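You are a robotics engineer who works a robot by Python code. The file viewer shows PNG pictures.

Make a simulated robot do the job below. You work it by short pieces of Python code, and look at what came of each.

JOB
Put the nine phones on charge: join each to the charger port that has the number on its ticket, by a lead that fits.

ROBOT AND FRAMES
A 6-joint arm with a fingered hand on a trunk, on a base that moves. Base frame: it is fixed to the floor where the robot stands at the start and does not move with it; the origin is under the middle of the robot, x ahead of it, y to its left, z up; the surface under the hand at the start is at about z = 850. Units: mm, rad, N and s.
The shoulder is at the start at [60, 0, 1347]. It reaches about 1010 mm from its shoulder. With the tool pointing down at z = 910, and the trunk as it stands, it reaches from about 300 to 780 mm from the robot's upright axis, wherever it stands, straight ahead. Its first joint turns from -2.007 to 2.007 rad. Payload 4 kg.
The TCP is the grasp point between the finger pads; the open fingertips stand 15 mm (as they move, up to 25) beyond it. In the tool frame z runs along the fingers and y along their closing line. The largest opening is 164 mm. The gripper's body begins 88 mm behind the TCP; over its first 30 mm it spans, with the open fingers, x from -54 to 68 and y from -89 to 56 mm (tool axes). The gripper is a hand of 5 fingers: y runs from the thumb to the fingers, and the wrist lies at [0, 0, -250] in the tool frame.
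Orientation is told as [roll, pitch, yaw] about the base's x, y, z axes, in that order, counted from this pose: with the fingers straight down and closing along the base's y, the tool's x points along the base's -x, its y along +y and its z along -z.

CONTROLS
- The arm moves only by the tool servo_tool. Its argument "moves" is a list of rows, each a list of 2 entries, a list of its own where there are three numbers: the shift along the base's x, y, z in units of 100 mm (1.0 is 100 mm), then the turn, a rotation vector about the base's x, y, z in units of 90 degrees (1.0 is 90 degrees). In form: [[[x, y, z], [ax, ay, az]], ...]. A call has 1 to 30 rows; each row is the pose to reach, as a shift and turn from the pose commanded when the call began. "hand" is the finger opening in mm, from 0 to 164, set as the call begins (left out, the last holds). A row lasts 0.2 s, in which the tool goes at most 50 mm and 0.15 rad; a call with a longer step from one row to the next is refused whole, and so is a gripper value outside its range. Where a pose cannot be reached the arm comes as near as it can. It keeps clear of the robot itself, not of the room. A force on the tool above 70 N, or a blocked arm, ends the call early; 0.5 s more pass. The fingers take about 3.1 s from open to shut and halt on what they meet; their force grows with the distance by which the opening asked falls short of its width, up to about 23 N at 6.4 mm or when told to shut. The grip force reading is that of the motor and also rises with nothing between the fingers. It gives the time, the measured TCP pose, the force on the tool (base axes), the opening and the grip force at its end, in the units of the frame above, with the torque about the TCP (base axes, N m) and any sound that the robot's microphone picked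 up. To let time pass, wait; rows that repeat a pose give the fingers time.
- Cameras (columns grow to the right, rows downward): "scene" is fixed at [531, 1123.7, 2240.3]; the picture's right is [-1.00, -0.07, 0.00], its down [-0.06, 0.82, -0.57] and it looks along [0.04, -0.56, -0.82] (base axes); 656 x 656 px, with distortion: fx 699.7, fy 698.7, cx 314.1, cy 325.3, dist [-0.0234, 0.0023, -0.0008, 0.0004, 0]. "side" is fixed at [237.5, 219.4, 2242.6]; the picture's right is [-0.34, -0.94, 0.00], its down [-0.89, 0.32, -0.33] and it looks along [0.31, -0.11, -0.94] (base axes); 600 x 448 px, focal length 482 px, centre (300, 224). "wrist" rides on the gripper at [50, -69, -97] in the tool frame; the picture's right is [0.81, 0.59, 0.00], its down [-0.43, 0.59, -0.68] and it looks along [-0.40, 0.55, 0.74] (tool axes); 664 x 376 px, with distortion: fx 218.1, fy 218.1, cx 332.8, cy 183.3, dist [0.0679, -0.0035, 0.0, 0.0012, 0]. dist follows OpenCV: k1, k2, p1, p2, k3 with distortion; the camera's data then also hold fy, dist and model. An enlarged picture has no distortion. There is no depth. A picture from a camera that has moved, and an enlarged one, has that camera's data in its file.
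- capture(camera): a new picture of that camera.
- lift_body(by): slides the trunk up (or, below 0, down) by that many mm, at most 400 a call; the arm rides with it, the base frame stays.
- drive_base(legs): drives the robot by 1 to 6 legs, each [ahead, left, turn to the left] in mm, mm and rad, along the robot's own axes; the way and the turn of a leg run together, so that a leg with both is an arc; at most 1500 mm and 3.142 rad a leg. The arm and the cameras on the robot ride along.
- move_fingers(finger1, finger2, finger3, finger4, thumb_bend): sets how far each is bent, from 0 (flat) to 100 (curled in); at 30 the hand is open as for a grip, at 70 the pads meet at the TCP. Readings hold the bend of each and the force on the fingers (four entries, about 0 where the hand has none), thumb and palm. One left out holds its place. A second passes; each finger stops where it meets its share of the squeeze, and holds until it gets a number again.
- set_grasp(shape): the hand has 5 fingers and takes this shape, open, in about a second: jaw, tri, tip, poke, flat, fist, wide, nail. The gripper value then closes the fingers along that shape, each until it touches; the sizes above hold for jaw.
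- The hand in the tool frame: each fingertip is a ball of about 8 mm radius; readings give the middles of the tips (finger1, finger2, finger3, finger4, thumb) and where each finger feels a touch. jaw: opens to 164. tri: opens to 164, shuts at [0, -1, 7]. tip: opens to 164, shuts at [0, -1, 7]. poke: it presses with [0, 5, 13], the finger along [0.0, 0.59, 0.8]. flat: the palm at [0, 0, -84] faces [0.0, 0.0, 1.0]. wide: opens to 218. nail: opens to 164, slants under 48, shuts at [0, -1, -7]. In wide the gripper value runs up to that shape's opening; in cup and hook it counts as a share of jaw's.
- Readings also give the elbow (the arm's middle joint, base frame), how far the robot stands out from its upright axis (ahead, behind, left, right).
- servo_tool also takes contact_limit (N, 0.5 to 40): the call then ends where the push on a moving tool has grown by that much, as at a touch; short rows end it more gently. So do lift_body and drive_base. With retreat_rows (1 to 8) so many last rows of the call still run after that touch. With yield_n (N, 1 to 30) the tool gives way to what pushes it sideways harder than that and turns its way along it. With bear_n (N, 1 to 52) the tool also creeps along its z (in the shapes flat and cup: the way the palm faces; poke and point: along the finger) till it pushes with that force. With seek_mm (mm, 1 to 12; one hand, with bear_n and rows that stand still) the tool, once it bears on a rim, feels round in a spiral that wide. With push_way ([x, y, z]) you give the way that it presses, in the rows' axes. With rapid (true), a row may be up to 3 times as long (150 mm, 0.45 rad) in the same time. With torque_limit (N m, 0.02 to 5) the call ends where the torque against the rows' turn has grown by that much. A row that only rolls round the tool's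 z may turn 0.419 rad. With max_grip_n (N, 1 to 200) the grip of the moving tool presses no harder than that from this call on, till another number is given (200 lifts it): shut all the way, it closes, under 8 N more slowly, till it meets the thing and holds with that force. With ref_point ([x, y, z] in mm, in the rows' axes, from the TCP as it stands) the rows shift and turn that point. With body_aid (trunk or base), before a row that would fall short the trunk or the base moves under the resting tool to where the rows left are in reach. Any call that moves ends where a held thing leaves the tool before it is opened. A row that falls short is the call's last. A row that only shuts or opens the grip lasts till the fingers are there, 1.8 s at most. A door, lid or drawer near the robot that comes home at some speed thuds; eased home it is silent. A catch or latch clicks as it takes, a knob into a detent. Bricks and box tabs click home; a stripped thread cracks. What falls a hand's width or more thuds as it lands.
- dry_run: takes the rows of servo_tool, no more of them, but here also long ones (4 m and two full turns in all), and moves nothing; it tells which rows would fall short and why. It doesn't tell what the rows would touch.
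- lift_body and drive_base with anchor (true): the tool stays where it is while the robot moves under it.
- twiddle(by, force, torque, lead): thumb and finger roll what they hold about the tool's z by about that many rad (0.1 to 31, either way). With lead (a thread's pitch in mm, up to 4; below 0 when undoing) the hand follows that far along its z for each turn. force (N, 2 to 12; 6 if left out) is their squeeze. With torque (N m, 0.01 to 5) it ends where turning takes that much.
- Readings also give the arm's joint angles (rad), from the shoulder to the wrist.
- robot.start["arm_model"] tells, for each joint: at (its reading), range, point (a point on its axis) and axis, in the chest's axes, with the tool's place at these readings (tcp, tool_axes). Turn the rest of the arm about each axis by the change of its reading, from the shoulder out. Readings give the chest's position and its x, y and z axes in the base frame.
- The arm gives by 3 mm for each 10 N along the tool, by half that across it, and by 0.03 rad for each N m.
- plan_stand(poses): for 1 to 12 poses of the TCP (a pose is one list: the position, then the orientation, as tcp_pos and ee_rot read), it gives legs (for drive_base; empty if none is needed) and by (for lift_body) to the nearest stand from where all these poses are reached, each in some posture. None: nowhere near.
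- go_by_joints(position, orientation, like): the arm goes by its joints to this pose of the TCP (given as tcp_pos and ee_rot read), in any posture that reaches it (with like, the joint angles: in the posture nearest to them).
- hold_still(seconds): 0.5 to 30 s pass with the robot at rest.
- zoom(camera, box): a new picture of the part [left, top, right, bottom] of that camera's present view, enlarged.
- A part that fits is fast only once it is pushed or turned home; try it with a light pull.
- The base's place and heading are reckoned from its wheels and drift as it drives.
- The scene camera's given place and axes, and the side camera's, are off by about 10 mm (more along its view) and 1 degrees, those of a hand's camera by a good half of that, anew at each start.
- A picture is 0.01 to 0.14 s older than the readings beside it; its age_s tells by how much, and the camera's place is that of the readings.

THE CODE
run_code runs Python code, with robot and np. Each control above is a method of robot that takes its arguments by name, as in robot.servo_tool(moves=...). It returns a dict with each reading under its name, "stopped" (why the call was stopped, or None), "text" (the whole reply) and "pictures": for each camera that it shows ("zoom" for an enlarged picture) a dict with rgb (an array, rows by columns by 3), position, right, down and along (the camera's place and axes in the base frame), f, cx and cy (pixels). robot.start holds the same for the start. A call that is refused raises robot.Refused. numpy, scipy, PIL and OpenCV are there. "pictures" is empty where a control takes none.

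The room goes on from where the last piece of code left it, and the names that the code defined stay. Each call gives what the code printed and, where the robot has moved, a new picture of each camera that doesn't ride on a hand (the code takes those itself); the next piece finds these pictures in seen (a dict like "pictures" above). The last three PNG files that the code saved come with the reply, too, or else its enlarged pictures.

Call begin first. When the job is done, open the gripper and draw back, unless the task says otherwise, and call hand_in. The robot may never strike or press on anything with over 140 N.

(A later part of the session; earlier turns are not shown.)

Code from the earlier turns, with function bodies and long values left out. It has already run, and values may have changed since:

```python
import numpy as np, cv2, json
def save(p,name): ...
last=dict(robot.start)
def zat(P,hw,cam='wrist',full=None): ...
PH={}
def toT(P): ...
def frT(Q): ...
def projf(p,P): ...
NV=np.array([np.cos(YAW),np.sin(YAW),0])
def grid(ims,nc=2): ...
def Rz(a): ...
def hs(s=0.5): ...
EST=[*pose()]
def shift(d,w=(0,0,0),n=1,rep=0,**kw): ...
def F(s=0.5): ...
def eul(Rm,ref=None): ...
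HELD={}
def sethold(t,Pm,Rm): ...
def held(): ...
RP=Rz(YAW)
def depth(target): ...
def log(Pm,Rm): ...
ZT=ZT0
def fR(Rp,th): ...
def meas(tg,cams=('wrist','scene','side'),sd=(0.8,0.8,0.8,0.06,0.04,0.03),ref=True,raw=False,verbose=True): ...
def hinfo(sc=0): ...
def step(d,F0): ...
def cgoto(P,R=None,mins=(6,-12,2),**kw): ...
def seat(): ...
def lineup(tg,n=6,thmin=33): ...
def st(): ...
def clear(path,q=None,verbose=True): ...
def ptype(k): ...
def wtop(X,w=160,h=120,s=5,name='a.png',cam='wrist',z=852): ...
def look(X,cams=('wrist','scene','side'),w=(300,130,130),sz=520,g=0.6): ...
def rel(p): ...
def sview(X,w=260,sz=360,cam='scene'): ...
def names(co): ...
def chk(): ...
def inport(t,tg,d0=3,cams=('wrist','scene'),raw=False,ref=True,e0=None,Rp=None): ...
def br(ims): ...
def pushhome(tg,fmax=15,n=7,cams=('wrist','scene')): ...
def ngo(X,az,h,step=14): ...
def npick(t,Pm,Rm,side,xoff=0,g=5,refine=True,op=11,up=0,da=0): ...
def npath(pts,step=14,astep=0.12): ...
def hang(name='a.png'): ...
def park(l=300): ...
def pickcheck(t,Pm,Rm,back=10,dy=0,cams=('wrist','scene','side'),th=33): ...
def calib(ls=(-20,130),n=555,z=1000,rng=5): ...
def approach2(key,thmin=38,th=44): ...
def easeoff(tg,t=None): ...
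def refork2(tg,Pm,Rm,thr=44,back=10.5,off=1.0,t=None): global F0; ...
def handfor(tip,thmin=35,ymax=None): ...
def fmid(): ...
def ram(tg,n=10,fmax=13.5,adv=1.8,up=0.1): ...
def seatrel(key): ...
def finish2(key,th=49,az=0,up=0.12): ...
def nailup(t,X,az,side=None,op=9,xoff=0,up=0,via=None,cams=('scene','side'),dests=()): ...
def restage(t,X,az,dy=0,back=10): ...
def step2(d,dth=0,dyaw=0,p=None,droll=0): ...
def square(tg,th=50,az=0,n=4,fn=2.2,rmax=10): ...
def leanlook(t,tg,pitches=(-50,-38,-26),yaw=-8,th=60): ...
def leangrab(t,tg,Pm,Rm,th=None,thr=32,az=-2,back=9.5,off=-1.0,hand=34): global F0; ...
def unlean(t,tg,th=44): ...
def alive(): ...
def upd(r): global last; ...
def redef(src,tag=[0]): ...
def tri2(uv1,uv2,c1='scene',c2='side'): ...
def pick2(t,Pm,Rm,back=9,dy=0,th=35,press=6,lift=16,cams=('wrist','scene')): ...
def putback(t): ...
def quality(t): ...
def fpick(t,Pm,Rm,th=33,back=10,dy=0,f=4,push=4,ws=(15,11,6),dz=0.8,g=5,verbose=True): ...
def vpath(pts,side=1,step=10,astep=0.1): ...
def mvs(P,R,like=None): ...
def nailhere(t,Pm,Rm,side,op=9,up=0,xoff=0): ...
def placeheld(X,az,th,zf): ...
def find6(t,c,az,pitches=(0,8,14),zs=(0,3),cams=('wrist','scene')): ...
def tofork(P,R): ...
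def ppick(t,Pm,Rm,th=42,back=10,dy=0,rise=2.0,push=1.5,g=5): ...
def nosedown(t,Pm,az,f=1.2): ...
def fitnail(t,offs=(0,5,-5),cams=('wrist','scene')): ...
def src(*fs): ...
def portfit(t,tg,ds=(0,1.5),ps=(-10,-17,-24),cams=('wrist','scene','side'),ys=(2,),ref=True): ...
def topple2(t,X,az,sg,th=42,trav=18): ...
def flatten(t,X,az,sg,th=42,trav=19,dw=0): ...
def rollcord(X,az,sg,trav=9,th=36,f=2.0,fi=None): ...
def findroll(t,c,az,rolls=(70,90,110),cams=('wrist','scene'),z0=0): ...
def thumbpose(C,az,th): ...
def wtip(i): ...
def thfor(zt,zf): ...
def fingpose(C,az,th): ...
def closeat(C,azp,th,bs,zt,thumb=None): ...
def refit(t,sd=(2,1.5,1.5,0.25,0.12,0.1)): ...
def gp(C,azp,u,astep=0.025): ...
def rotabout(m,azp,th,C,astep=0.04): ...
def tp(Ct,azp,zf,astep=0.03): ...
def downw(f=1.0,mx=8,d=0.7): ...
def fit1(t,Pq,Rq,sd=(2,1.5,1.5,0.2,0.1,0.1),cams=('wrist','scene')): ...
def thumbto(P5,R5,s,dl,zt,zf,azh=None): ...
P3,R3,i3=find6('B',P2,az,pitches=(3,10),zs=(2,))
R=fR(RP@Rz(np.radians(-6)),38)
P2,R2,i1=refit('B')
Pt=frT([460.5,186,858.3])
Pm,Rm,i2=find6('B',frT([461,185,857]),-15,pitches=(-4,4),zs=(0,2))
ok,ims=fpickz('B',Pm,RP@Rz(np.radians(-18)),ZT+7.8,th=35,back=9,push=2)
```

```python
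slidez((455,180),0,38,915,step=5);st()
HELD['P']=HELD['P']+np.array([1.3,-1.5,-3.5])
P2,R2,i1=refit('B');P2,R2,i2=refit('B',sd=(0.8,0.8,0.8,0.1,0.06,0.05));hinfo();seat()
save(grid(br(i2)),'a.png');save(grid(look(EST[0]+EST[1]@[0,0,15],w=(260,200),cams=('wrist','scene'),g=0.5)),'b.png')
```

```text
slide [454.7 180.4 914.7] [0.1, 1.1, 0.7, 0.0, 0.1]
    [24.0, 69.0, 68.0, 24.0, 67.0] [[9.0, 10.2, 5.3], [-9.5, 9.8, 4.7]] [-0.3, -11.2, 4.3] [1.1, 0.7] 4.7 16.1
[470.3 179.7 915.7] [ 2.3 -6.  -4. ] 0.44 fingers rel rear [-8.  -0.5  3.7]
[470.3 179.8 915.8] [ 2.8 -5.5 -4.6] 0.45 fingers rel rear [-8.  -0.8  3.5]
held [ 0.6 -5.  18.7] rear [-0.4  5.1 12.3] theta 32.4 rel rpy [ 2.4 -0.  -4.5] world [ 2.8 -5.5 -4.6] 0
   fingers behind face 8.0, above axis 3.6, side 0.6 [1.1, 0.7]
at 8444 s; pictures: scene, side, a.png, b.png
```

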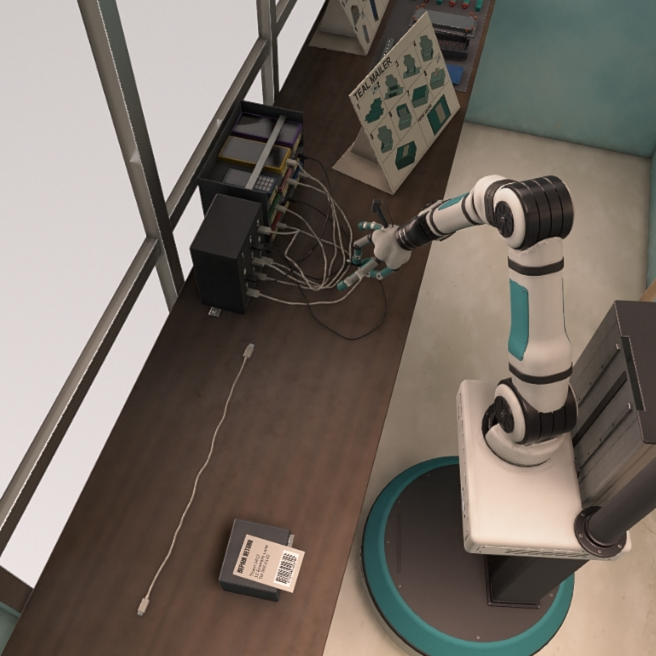

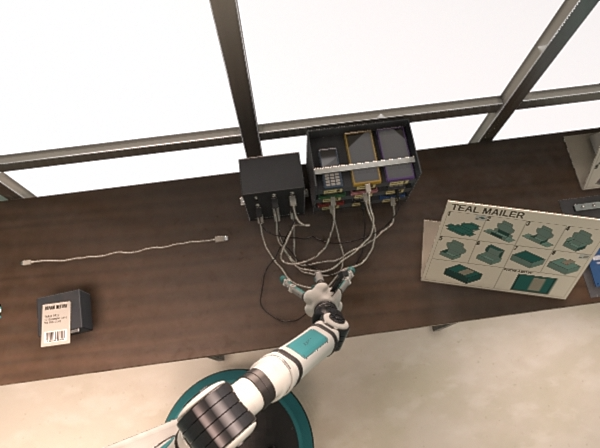

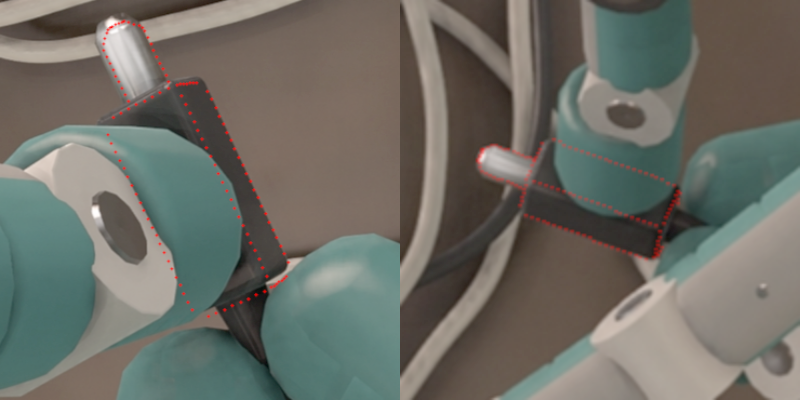

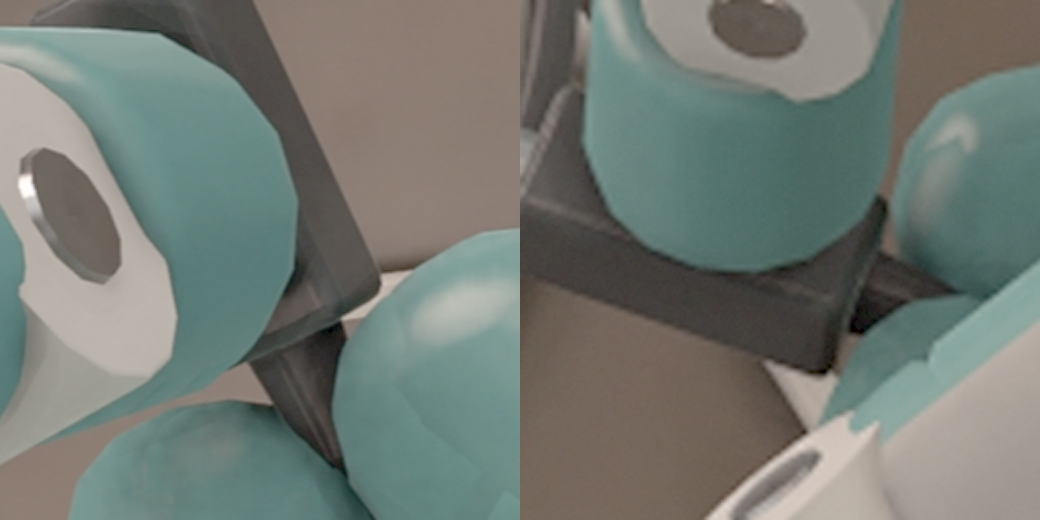

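```python
tg=PH[6];print(toT(tg))
for thm in (33,36,40):
    P,R,_=handfor(tg+9*NV,thm);print(thm,clear([(P,R)]))
F0=F(0.5)
for X,z in (((462,165),970),((490,135),1035),((545,112),1045),((590,108),1040)):
    slidez(X,4,36,z,step=6)
st();print(toT(F(0.5)-F0))
ims=meas(tg,cams=('wrist','scene'),sd=(1.2,1,1.5,0.12,0.1,0.06),verbose=True);hinfo();seat()
save(grid(br(ims)),'a.png')
wtop((540,190),w=420,h=300,s=2.5,name='b.png',cam='scene',z=875);
```

```text
[ 693.58  107.61 1031.93]
clear sign/table/faces [202. 175. -10.] q [ 1.    0.77  0.    1.15 -2.6  -0.89 -1.12]
33 [np.float64(201.97600187341325), np.float64(175.19104842477986), np.float64(-9.5)]
clear sign/table/faces [201. 173. -10.] q [ 1.01  0.75  0.    1.21 -2.51 -0.84 -1.2 ]
36 [np.float64(200.86915198379847), np.float64(173.0732483109109), np.float64(-9.5)]
clear sign/table/faces [200. 170. -10.] q [ 1.02  0.73  0.    1.27 -2.39 -0.79 -1.32]
40 [np.float64(199.5846257999338), np.float64(170.2477856937155), np.float64(-9.5)]
slide [461.6 165.  970. ] [0.0, 1.0, 0.8, 0.0, 0.0]
slide [ 490.3  134.8 1035.4] [0.0, 1.0, 0.7, 0.0, 0.1]
slide [ 545.1  111.7 1045.1] [0.0, 1.0, 0.7, 0.0, 0.0]
slide [ 590.3  107.8 1039.9] [0.0, 1.0, 0.8, 0.1, 0.0]
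    [24.0, 69.0, 68.0, 24.0, 67.0] [[9.0, 10.2, 5.3], [-9.5, 9.8, 4.7]] [-0.3, -11.2, 4.3] [1.0, 0.8] 4.8 16.1
[-0.12  0.26  0.41]
ports [('p', 6), ('c', 1)] corr [ 0.07 -0.14 -0.12] [-0.8  0.3  0.1] res [-0. -0.  0.  0.]
tip [-66.11   1.89  12.15] rpy [-1.7 -8.5  1.6] sc 0.44 held [-0.1 -5.9 18.6]
held [-0.1 -5.9 18.6] rear [-0.6  4.7 13.1] theta 27.4 rel rpy [-2.1 -0.  -2.4] world [-1.7 -8.5  1.6] 0
   fingers behind face 8.4, above axis 4.7, side 0.9 [1.0, 0.8]
at 8466 s; pictures: scene, side, a.png, b.png
```

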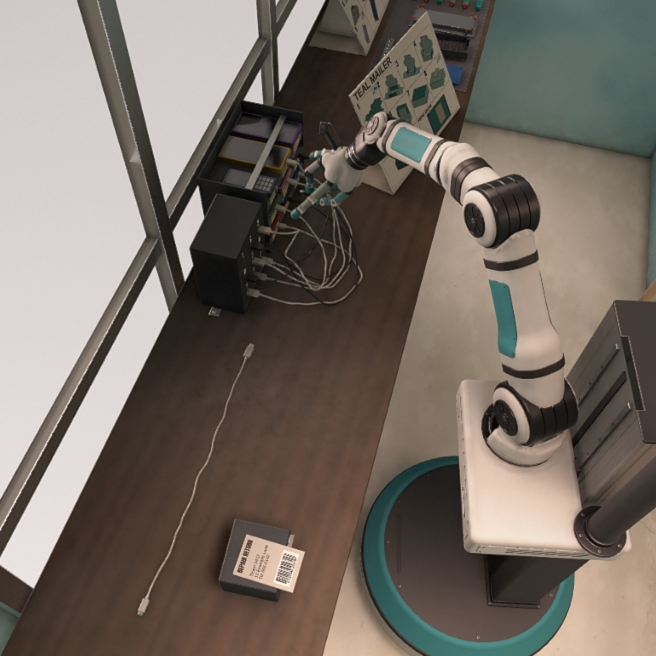

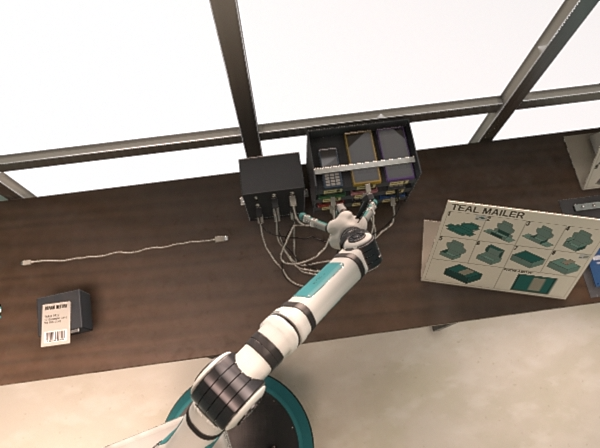

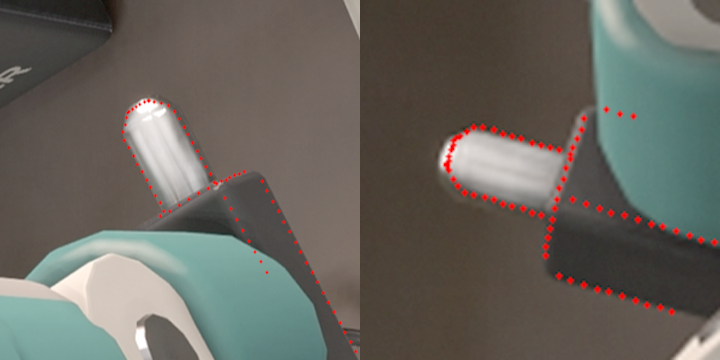

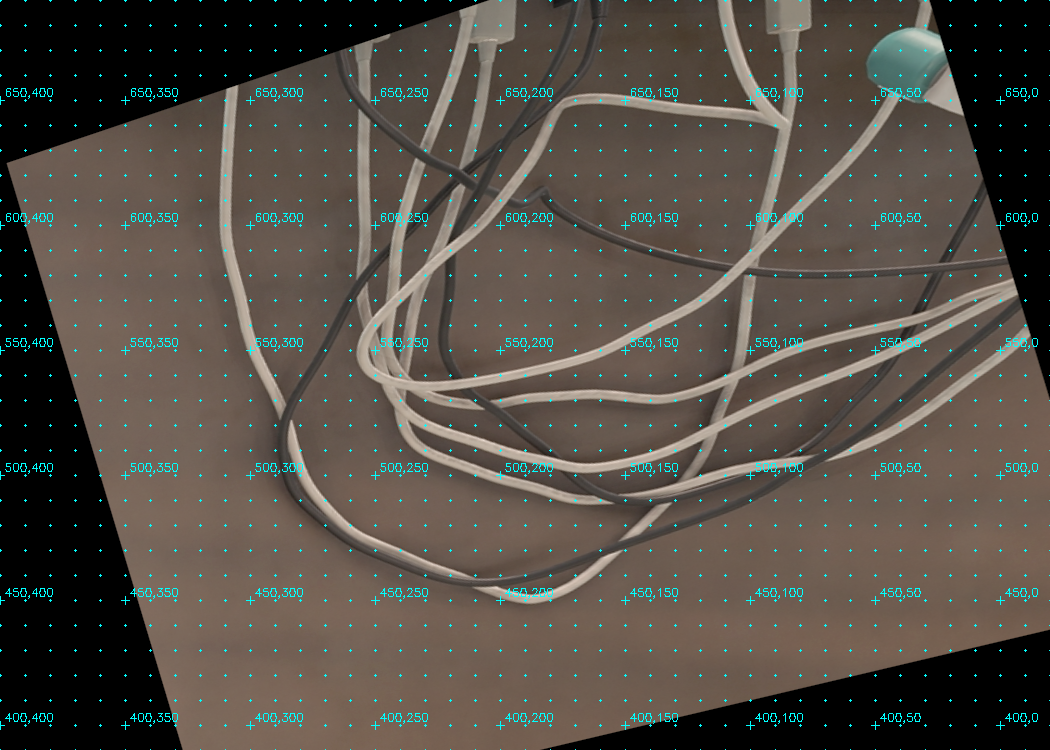

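```python
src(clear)
for thm in (27,33,36,40):
    P,R,_=handfor(tg+9*NV,thm);print(thm,[toT(P+R@np.array(last['fingertips'][i])).round(0) for i in range(5)])
def edgez(cams=('scene','side')):
    pass
ims=[]
for X in ([693,200,1050],[693,60,1045]):
    for c in ('scene','side'):
        p=zat(frT(X),40,c);im=p['rgb'].copy()
        for z,col in ((1040,(255,0,0)),(1050,(0,255,0)),(1060,(0,255,255))):
            for l in range(X[1]-60,X[1]+61,10):
                u,v=projf(p,frT([693.5,l,z]))[0];cv2.circle(im,(int(u),int(v)),2,col,-1)
        ims.append(cv2.resize((255*(im/255.)**0.6).astype(np.uint8),(600,520)))
save(grid(ims),'a.png')
```

```text
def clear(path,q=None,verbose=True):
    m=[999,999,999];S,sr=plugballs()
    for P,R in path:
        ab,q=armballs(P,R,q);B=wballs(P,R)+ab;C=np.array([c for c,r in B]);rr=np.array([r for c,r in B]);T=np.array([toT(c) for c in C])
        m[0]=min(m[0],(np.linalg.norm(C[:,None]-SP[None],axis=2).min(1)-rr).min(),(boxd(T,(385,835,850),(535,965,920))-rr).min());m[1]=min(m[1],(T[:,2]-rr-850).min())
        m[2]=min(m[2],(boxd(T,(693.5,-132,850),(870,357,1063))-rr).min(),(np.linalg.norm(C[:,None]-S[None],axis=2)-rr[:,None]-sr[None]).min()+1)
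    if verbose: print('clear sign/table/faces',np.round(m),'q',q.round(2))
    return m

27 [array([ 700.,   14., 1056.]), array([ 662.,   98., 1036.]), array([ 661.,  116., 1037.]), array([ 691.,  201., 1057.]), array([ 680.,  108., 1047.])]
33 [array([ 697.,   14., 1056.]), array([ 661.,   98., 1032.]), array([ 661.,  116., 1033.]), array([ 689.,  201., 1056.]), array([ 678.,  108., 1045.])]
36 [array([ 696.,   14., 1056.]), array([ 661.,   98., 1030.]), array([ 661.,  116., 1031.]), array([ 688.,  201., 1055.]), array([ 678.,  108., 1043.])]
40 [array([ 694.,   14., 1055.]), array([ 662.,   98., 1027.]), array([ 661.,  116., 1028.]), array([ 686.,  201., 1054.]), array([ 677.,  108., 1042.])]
at 8470 s; pictures: a.png
```

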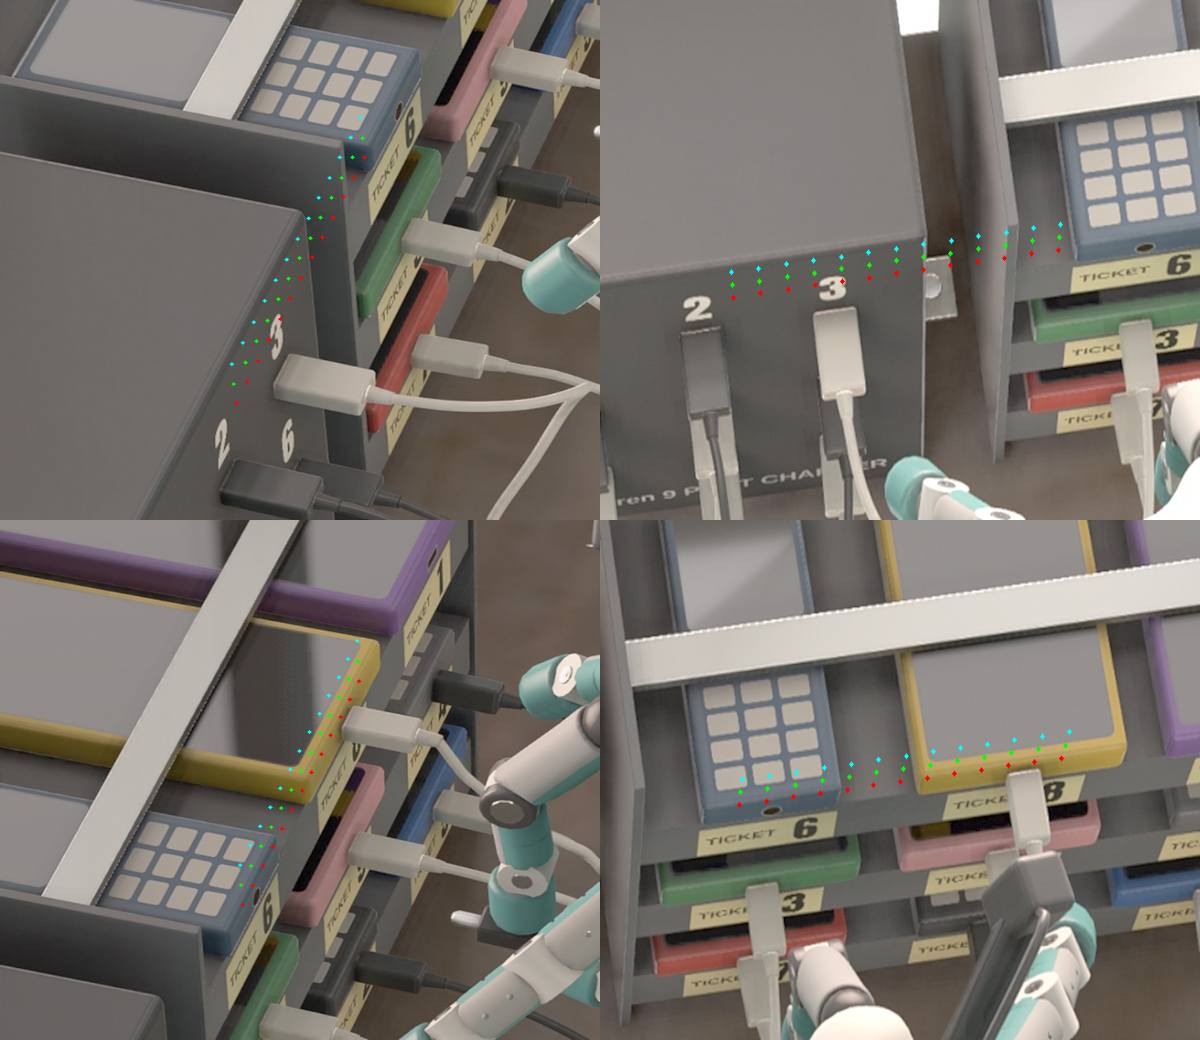

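```python
def hfy(tip,thmin,dy):
    P,R,_=handfor(tip,thmin);Z=Rz(np.radians(dy));return tip+Z@(P-tip),Z@R
P,R=hfy(tg-16*NV,36,3);cgoto(P,R,step=5,astep=0.04);hs(0.6)
ims=meas(tg,cams=('wrist','scene'),sd=(1.2,1,1.5,0.12,0.1,0.06),verbose=False);hinfo();seat();print(alive())
P,R=hfy(tg-4.5*NV,36,3);cgoto(P,R,step=3,astep=0.03,g=0.1,mins=(6,-12,-1));hs(0.6)
ok,i2=lineup(tg,thmin=36);print(ok,[toT(wtip(i)).round(0) for i in (0,3)]);st()
save(grid(br(ims+i2)),'a.png');save(grid(look(tg-3*NV,w=(200,110),cams=('wrist','scene'),g=0.6)),'b.png')
```

```text
tip [-16.24   0.63  -0.94] rpy [ 6.4 -5.2  3.9] sc 0.49 held [ 0.1 -6.2 18.4]
held [ 0.1 -6.2 18.4] rear [-0.1  4.2 12.3] theta 30.7 rel rpy [ 6.6 -0.  -1.3] world [ 6.4 -5.2  3.9] 0
   fingers behind face 8.7, above axis 3.2, side -0.3 [0.9, 0.7]
True
clear [193. 171.  -1.]
Traceback (most recent call last):
  File "code692", line 5, in <module>
    P,R=hfy(tg-4.5*NV,36,3);cgoto(P,R,step=3,astep=0.03,g=0.1,mins=(6,-12,-1));hs(0.6)
                            ~~~~~^^^^^^^^^^^^^^^^^^^^^^^^^^^^^^^^^^^^^^^^^^^^^
  File "code154", line 14, in cgoto
    if any(a<b for a,b in zip(m,mins)): print('clear',np.round(m));raise RuntimeError('too close')
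                                                                   ^^^^^^^^^^^^^^^^^^^^^^^^^^^^^^^
RuntimeError: too close
at 8478 s; pictures: scene, side, 15587_zoom.png, 15589_zoom.png, 15591_zoom.png
```

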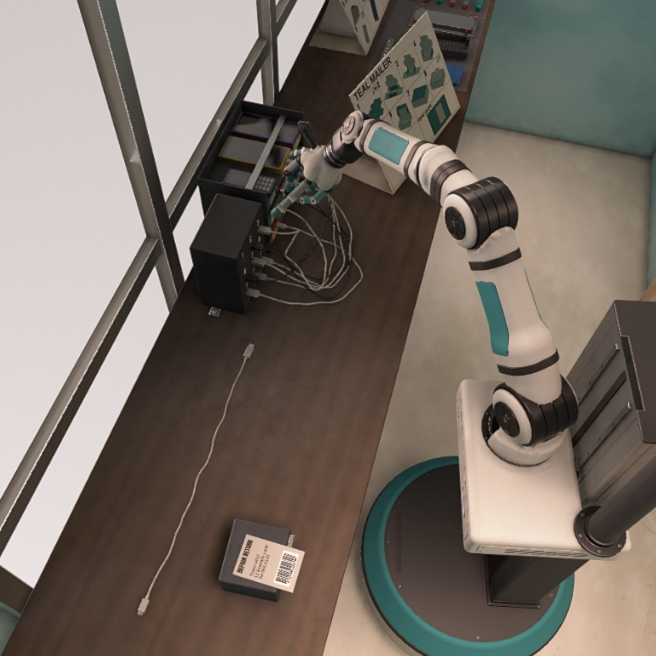

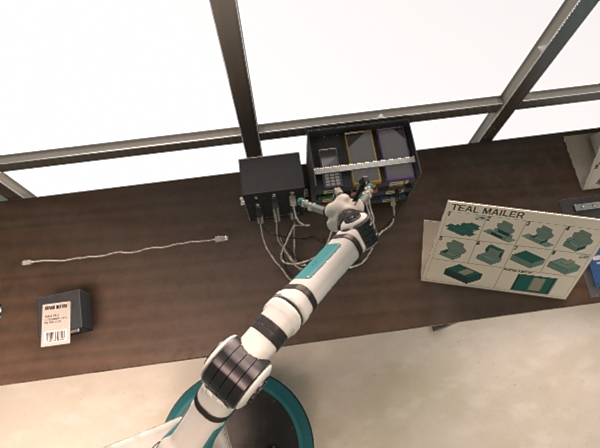

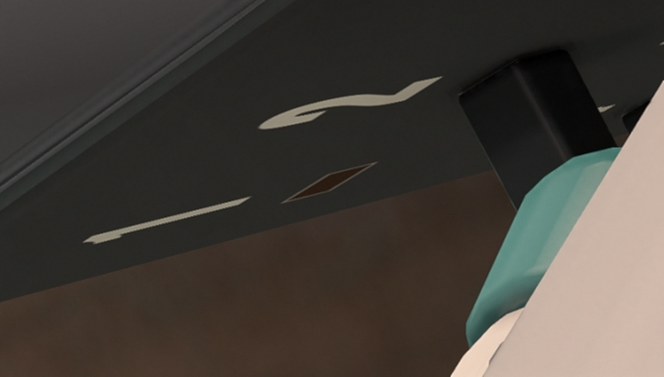

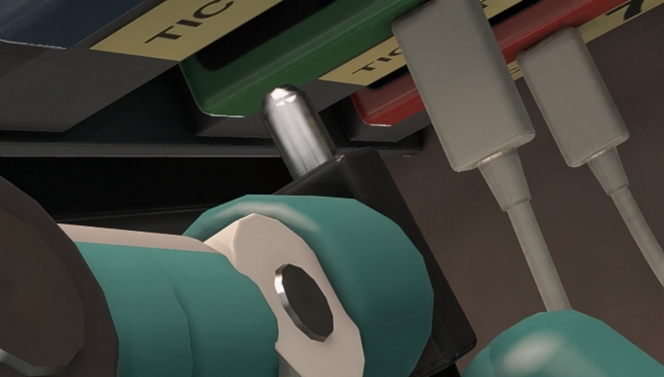

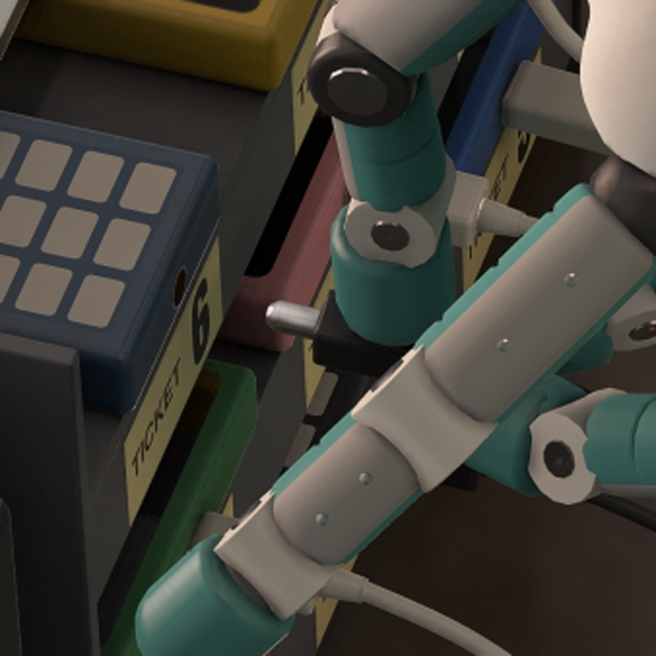

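```python
P,R=hfy(tg-4.5*NV,36,3);print([toT(P+R@np.array(last['fingertips'][i])).round(0) for i in (0,3)])
cgoto(P,R,step=3,astep=0.03,g=0.1,mins=(6,-12,-12));hs(0.6)
for k in range(4):
    i2=meas(tg,cams=('wrist','scene'),sd=(1,1,1,0.07,0.06,0.05),verbose=False);d=depth(tg)
    if np.abs(d[1:]).max()<0.6 and d[0]>-5: break
    shift(frT([(-2.8-d[0])*(1 if d[0]>-2.8 else 0.6),-d[1]*0.75,-d[2]*0.75]),rep=1,g=0.0);hs(0.5)
st();save(grid(br(i2)),'a.png');save(grid(look(tg-3*NV,w=(200,110,110),cams=('wrist','scene','side'),g=0.6)),'b.png')
```

```text
[array([ 685.,   14., 1056.]), array([ 671.,  200., 1057.])]
tip [-5.   -0.27 -0.94] rpy [ 8.8 -6.1  3. ] sc 0.42 held [ 0.1 -5.9 18.4]
tip [-4.18  0.37  0.21] rpy [11.3 -8.9  3. ] sc 0.38 held [-0.1 -5.3 19.1]
    [24.0, 69.0, 68.0, 24.0, 67.0] [[9.0, 10.2, 5.3], [-9.5, 9.8, 4.7]] [-0.3, -11.2, 4.3] [0.9, 0.8] 5.1 16.1
at 8490 s; pictures: scene, side, a.png, b.png
```

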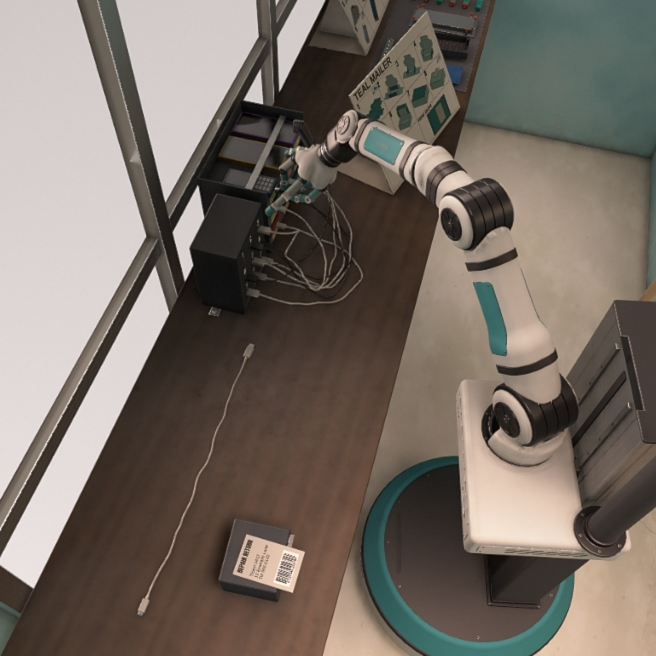

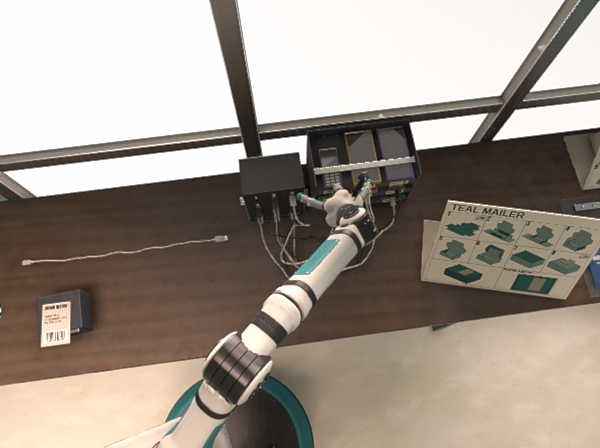

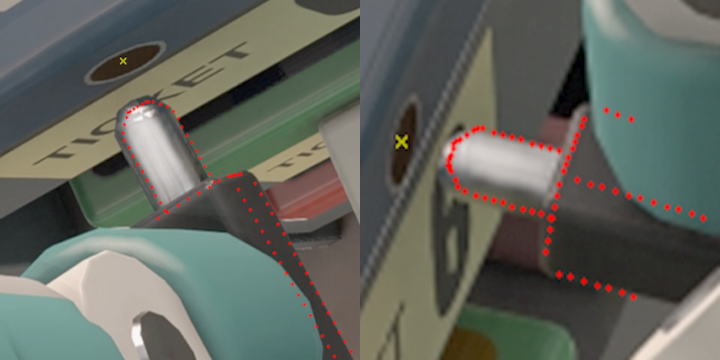

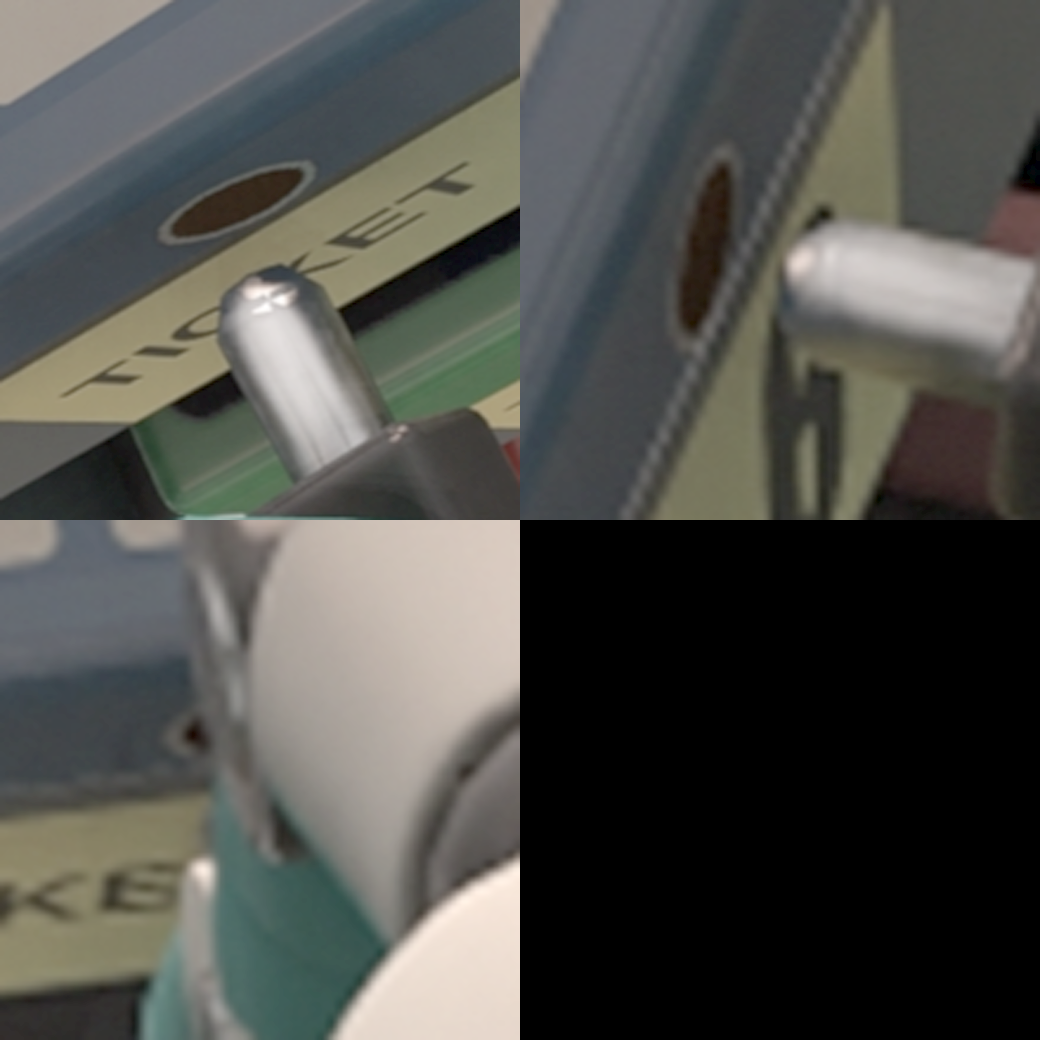

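```python
F0=F(0.6)
step([3.5,-0.3,0.1],F0)
for k in range(6):
    Fm,h,r=step([1.3,0,0.15],F0)
    if Fm[0]<-1.6 or h or r['stopped']: break
i1=inport('B',tg,2,e0=eul(held()[1]));seat();st()
save(grid(br(i1)),'a.png');save(grid(look(tg-5*NV,w=(240,130),cams=('wrist','scene'),g=0.6)),'b.png')
```

```text
[ 3.5 -0.3  0.1] F [-0.7  0.2  0.6] [0.0, 1.2, 0.9, 0.0, 0.1] [] 
[1.3 0.  0.2] F [-2.1  0.3 -0.1] [0.1, 1.0, 1.1, 0.0, 0.0] [] 
  in port: tip [0.2 0.1 0.3] rpy [10.9 -8.6  2.4] [0.41, 0.4, 0.41, 0.4, 0.39] rear [-0.6  5.9 13.6]
   fingers behind face 7.4, above axis 6.0, side -1.4 [1.0, 1.1]
    [24.0, 69.0, 68.0, 24.0, 67.0] [[7.2, 9.5, 4.8], [-9.5, 9.8, 4.7]] [-0.3, -11.2, 4.3] [1.0, 1.1] 4.9 15.9
at 8501 s; pictures: scene, side, a.png, b.png
```

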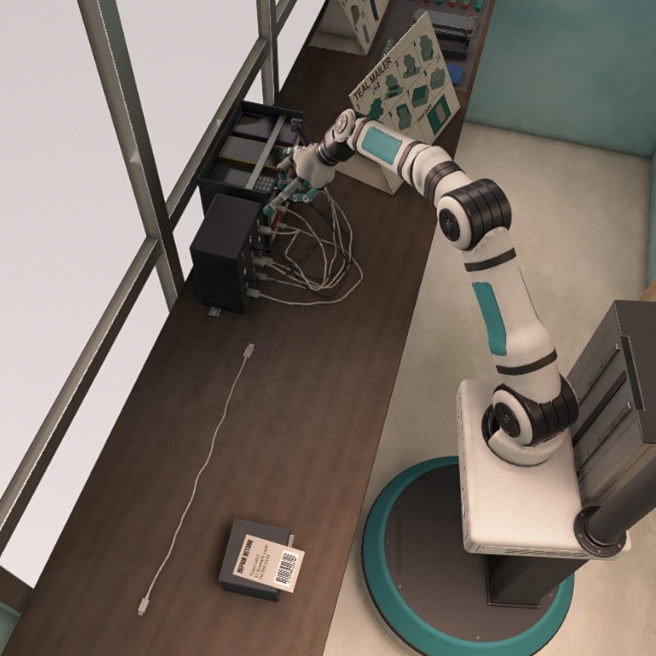

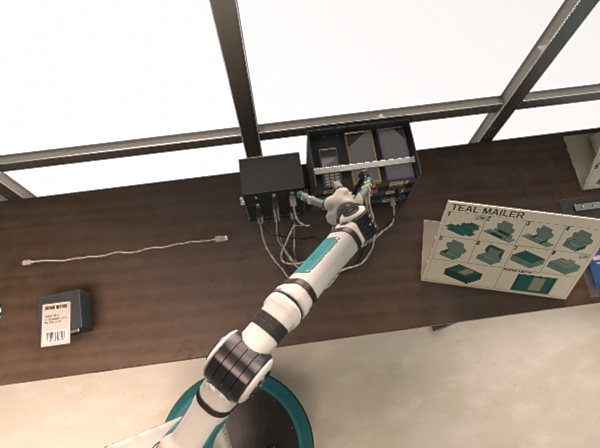

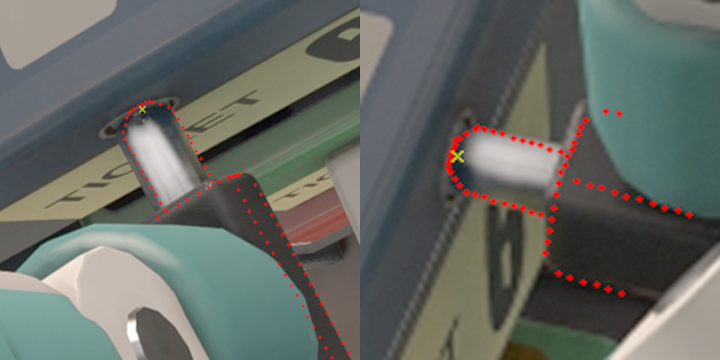

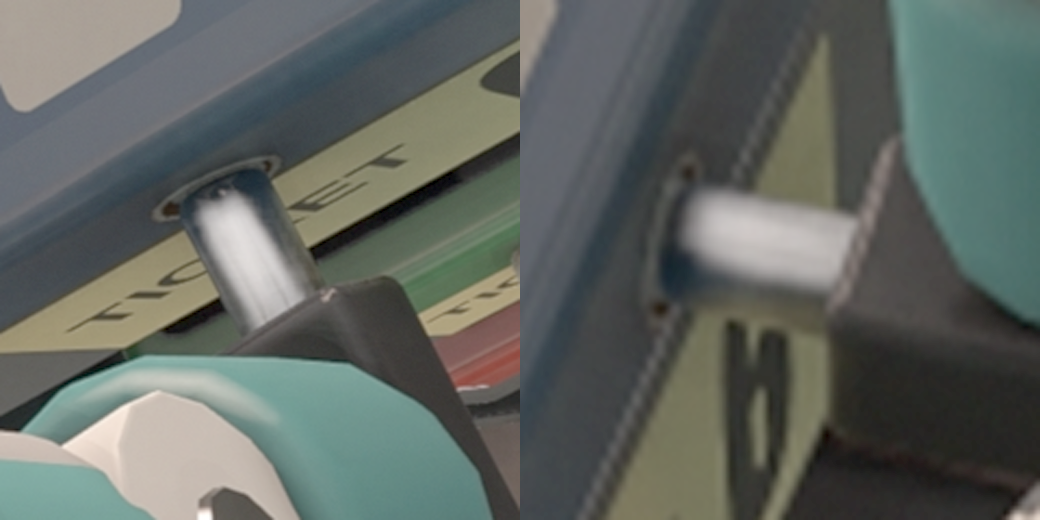

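```python
for k in range(4):
    Fm,h,r=step([0.8,0.2,1.1],F0)
    if Fm[0]<-6 or h or r['stopped'] or min(last['finger forces'][1:3])<0.3: break
i1=inport('B',tg,2,e0=eul(held()[1])+[0,4,0]);seat();st()
save(grid(br(i1)),'a.png');save(grid(look(tg-12*NV,w=(320,200),cams=('wrist','scene'),g=0.6)),'b.png')
```

```text
[0.8 0.2 1.1] F [-1.8 -0.2  0.2] [0.0, 1.1, 1.2, 0.0, 0.0] [] 
[0.8 0.2 1.1] F [-2.7  0.1  0.6] [0.1, 1.3, 1.1, 0.1, 0.0] [] 
[0.8 0.2 1.1] F [-3.   0.6  0.6] [0.0, 1.3, 1.2, 0.1, 0.0] [] 
[0.8 0.2 1.1] F [-2.4  0.3  1. ] [0.0, 1.5, 1.1, 0.1, 0.1] [] 
  in port: tip [ 2.2 -0.4 -0.2] rpy [ 1.2 -2.9 -0.5] [0.38, 0.41, 0.38, 0.39, 0.39] rear [-1.1  8.1 14. ]
   fingers behind face 6.4, above axis 6.9, side 1.5 [1.5, 1.1]
    [24.0, 68.0, 68.0, 24.0, 67.0] [[9.4, 9.8, 4.6], [-9.5, 9.8, 4.7]] [-0.3, -11.2, 4.3] [1.5, 1.1] 5.0 15.6
at 8513 s; pictures: scene, side, a.png, b.png
```

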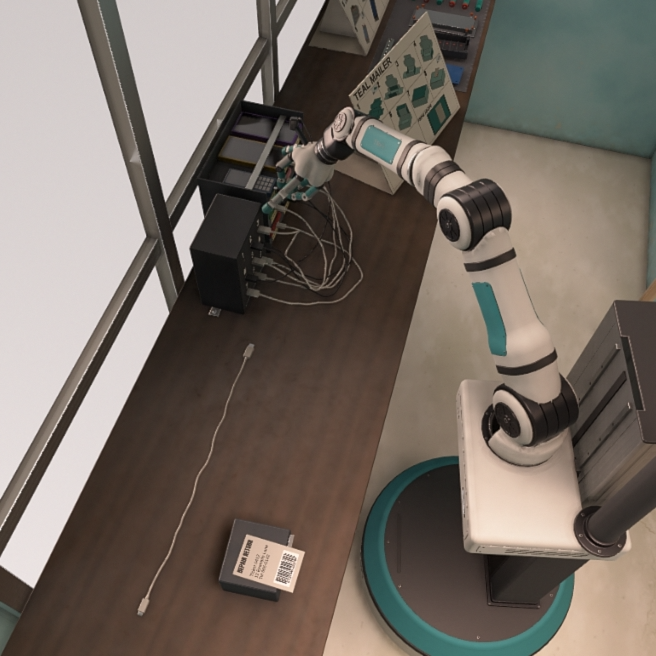

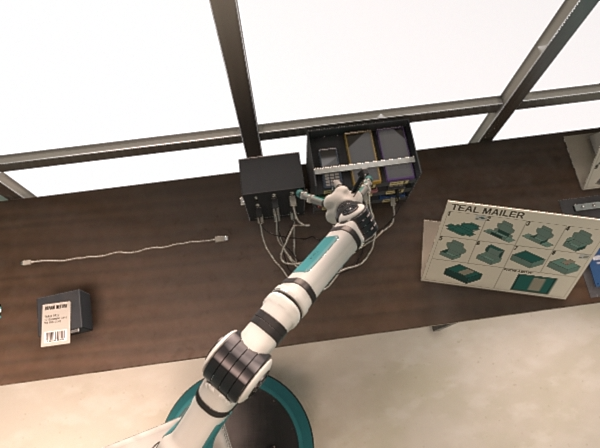

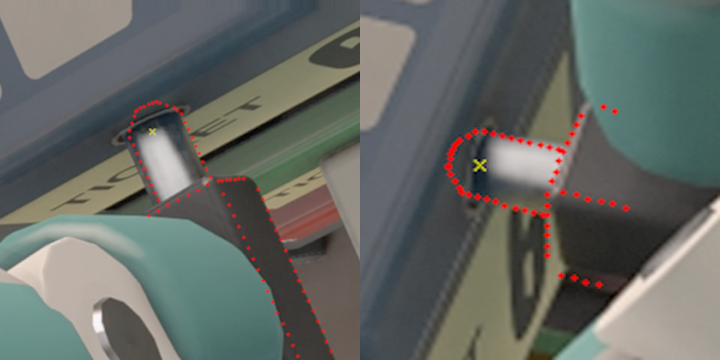

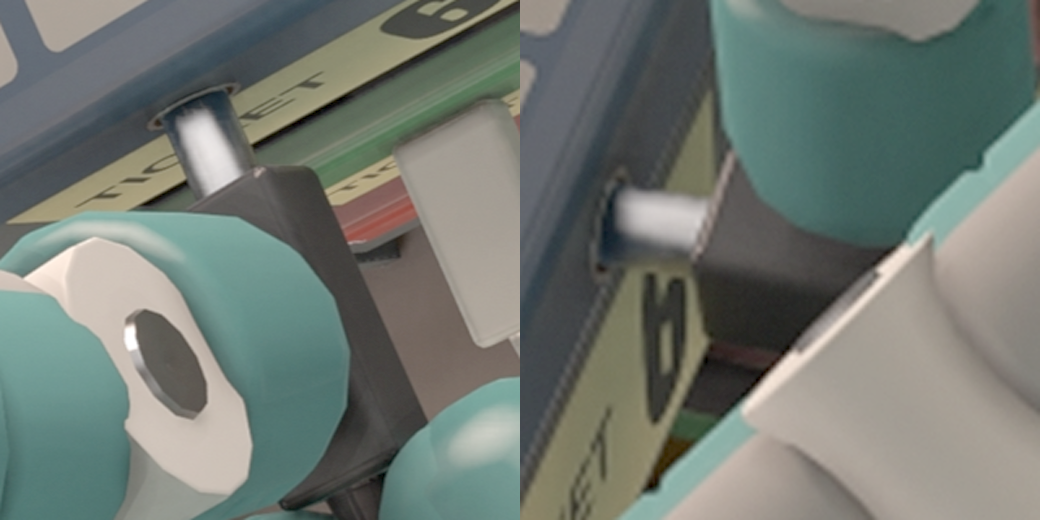

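```python
for k in range(5):
    Fm,h,r=step([1.3,0,0.35],F0)
    if Fm[0]<-11 or h or r['stopped'] or min(last['finger forces'][1:3])<0.3: break
i1=inport('B',tg,4,e0=eul(held()[1]));seat();st();print([toT(wtip(i)).round(0) for i in (0,3)])
save(grid(br(i1)),'a.png');save(grid(look(tg-12*NV,w=(320,200),cams=('wrist','scene'),g=0.6)),'b.png')
```

```text
[1.3 0.  0.4] F [-3.7 -0.1  0.4] [0.1, 1.9, 1.4, 0.1, 0.0] [] 
[1.3 0.  0.4] F [-5.  -0.1  0.6] [0.0, 2.8, 2.3, 0.0, 0.0] [] 
[1.3 0.  0.4] F [-5.5 -0.   0.5] [0.1, 2.6, 2.7, 0.0, 0.1] [] 
[1.3 0.  0.4] F [-5.8 -0.2  0.9] [0.1, 2.9, 3.2, 0.1, 0.1] [] 
[1.3 0.  0.4] F [-6.4  0.1  0.7] [0.1, 3.6, 3.4, 0.0, 0.0] [] 
  in port: tip [6.7 0.4 0.9] rpy [-1.1 -0.9  1.9] [np.float64(0.34), 0.36, 0.36, np.float64(0.33), 0.36] rear [-0.7  9.4 12.4]
   fingers behind face 4.9, above axis 5.1, side 1.4 [3.6, 3.4]
    [24.0, 68.0, 68.0, 24.0, 67.0] [[9.4, 10.4, 4.4], [-8.7, 10.7, 6.2]] [-0.3, -11.2, 4.3] [3.6, 3.4] 5.3 15.6
[array([ 701.,   15., 1063.]), array([ 686.,  201., 1063.])]
at 8526 s; pictures: scene, side, a.png, b.png
```

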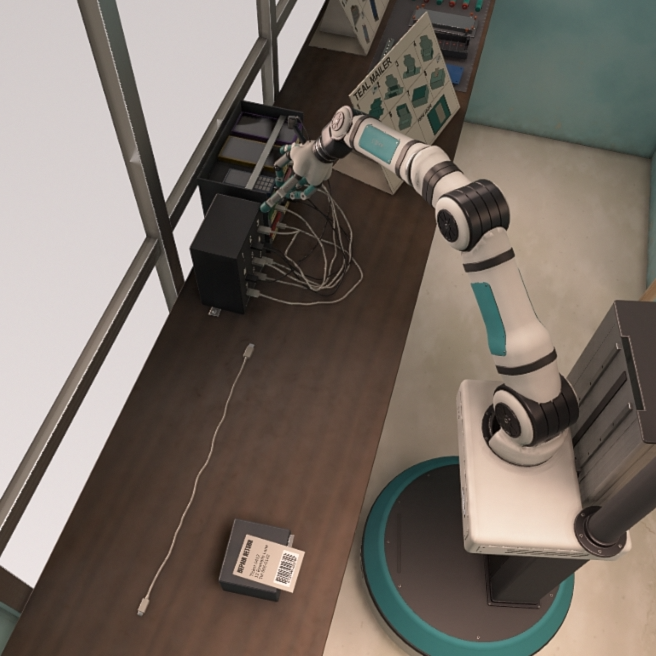

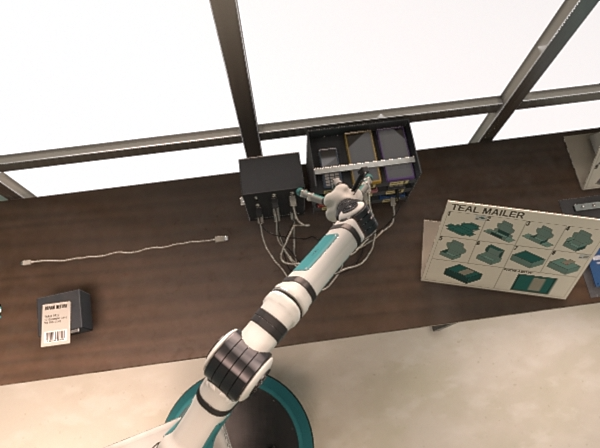

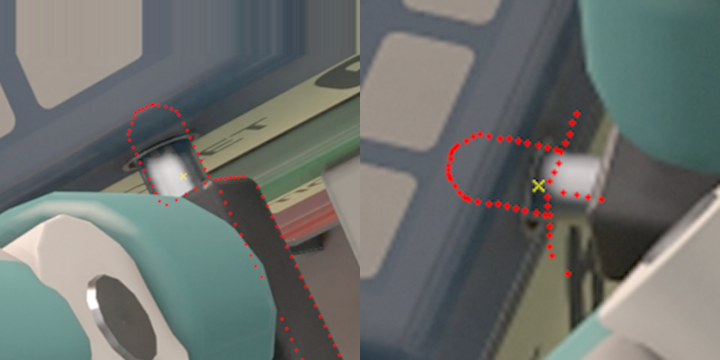

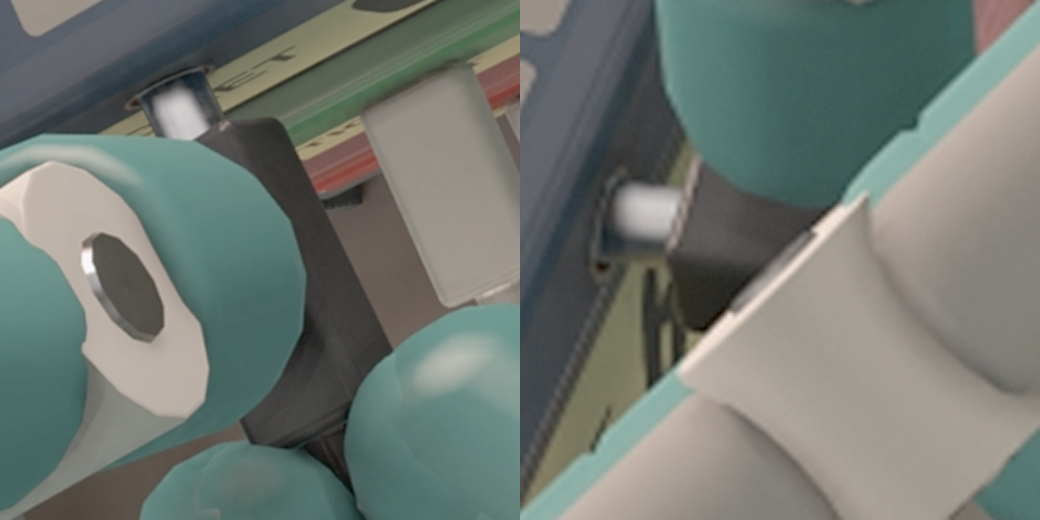

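```python
for k in range(6):
    Fm,h,r=step2([1.2,0,0.3],1.5 if k<4 else 0,0.8 if k<4 else 0,p=fmid())
    if Fm[0]<-12 or h or r['stopped'] or min(last['finger forces'][1:3])<0.3 or last['finger forces'][3]>2: break
st();print([toT(wtip(i)).round(0) for i in (0,3)])
save(grid(look(tg-12*NV,w=(320,200),cams=('wrist','scene'),g=0.6)),'b.png')
```

```text
[1.2 0.  0.3] F [-7.5 -0.4  0.9] [0.1, 4.2, 3.6, 0.1, 0.0] [] 
[1.2 0.  0.3] F [-8.6 -0.9  0.5] [0.0, 4.8, 4.3, 0.0, 0.0] [] 
[1.2 0.  0.3] F [-9.9 -0.6  0.1] [0.1, 5.1, 5.3, 0.0, 0.1] [] 
[1.2 0.  0.3] F [-10.1  -1.1   0.4] [0.1, 5.9, 4.8, 0.0, 0.0] [] 
[1.2 0.  0.3] F [-11.2  -0.8   1.1] [0.0, 6.3, 5.9, 0.1, 0.1] [] 
[1.2 0.  0.3] F [-12.6  -0.8   0.7] [0.1, 6.6, 6.8, 0.0, 0.0] [] 
    [24.0, 67.0, 66.0, 24.0, 67.0] [[8.3, 13.6, 6.1], [-10.2, 12.1, 6.6]] [-0.3, -11.2, 4.3] [6.6, 6.8] 4.0 15.9
[array([ 706.,   14., 1068.]), array([ 681.,  199., 1067.])]
at 8538 s; pictures: scene, side, b.png
```

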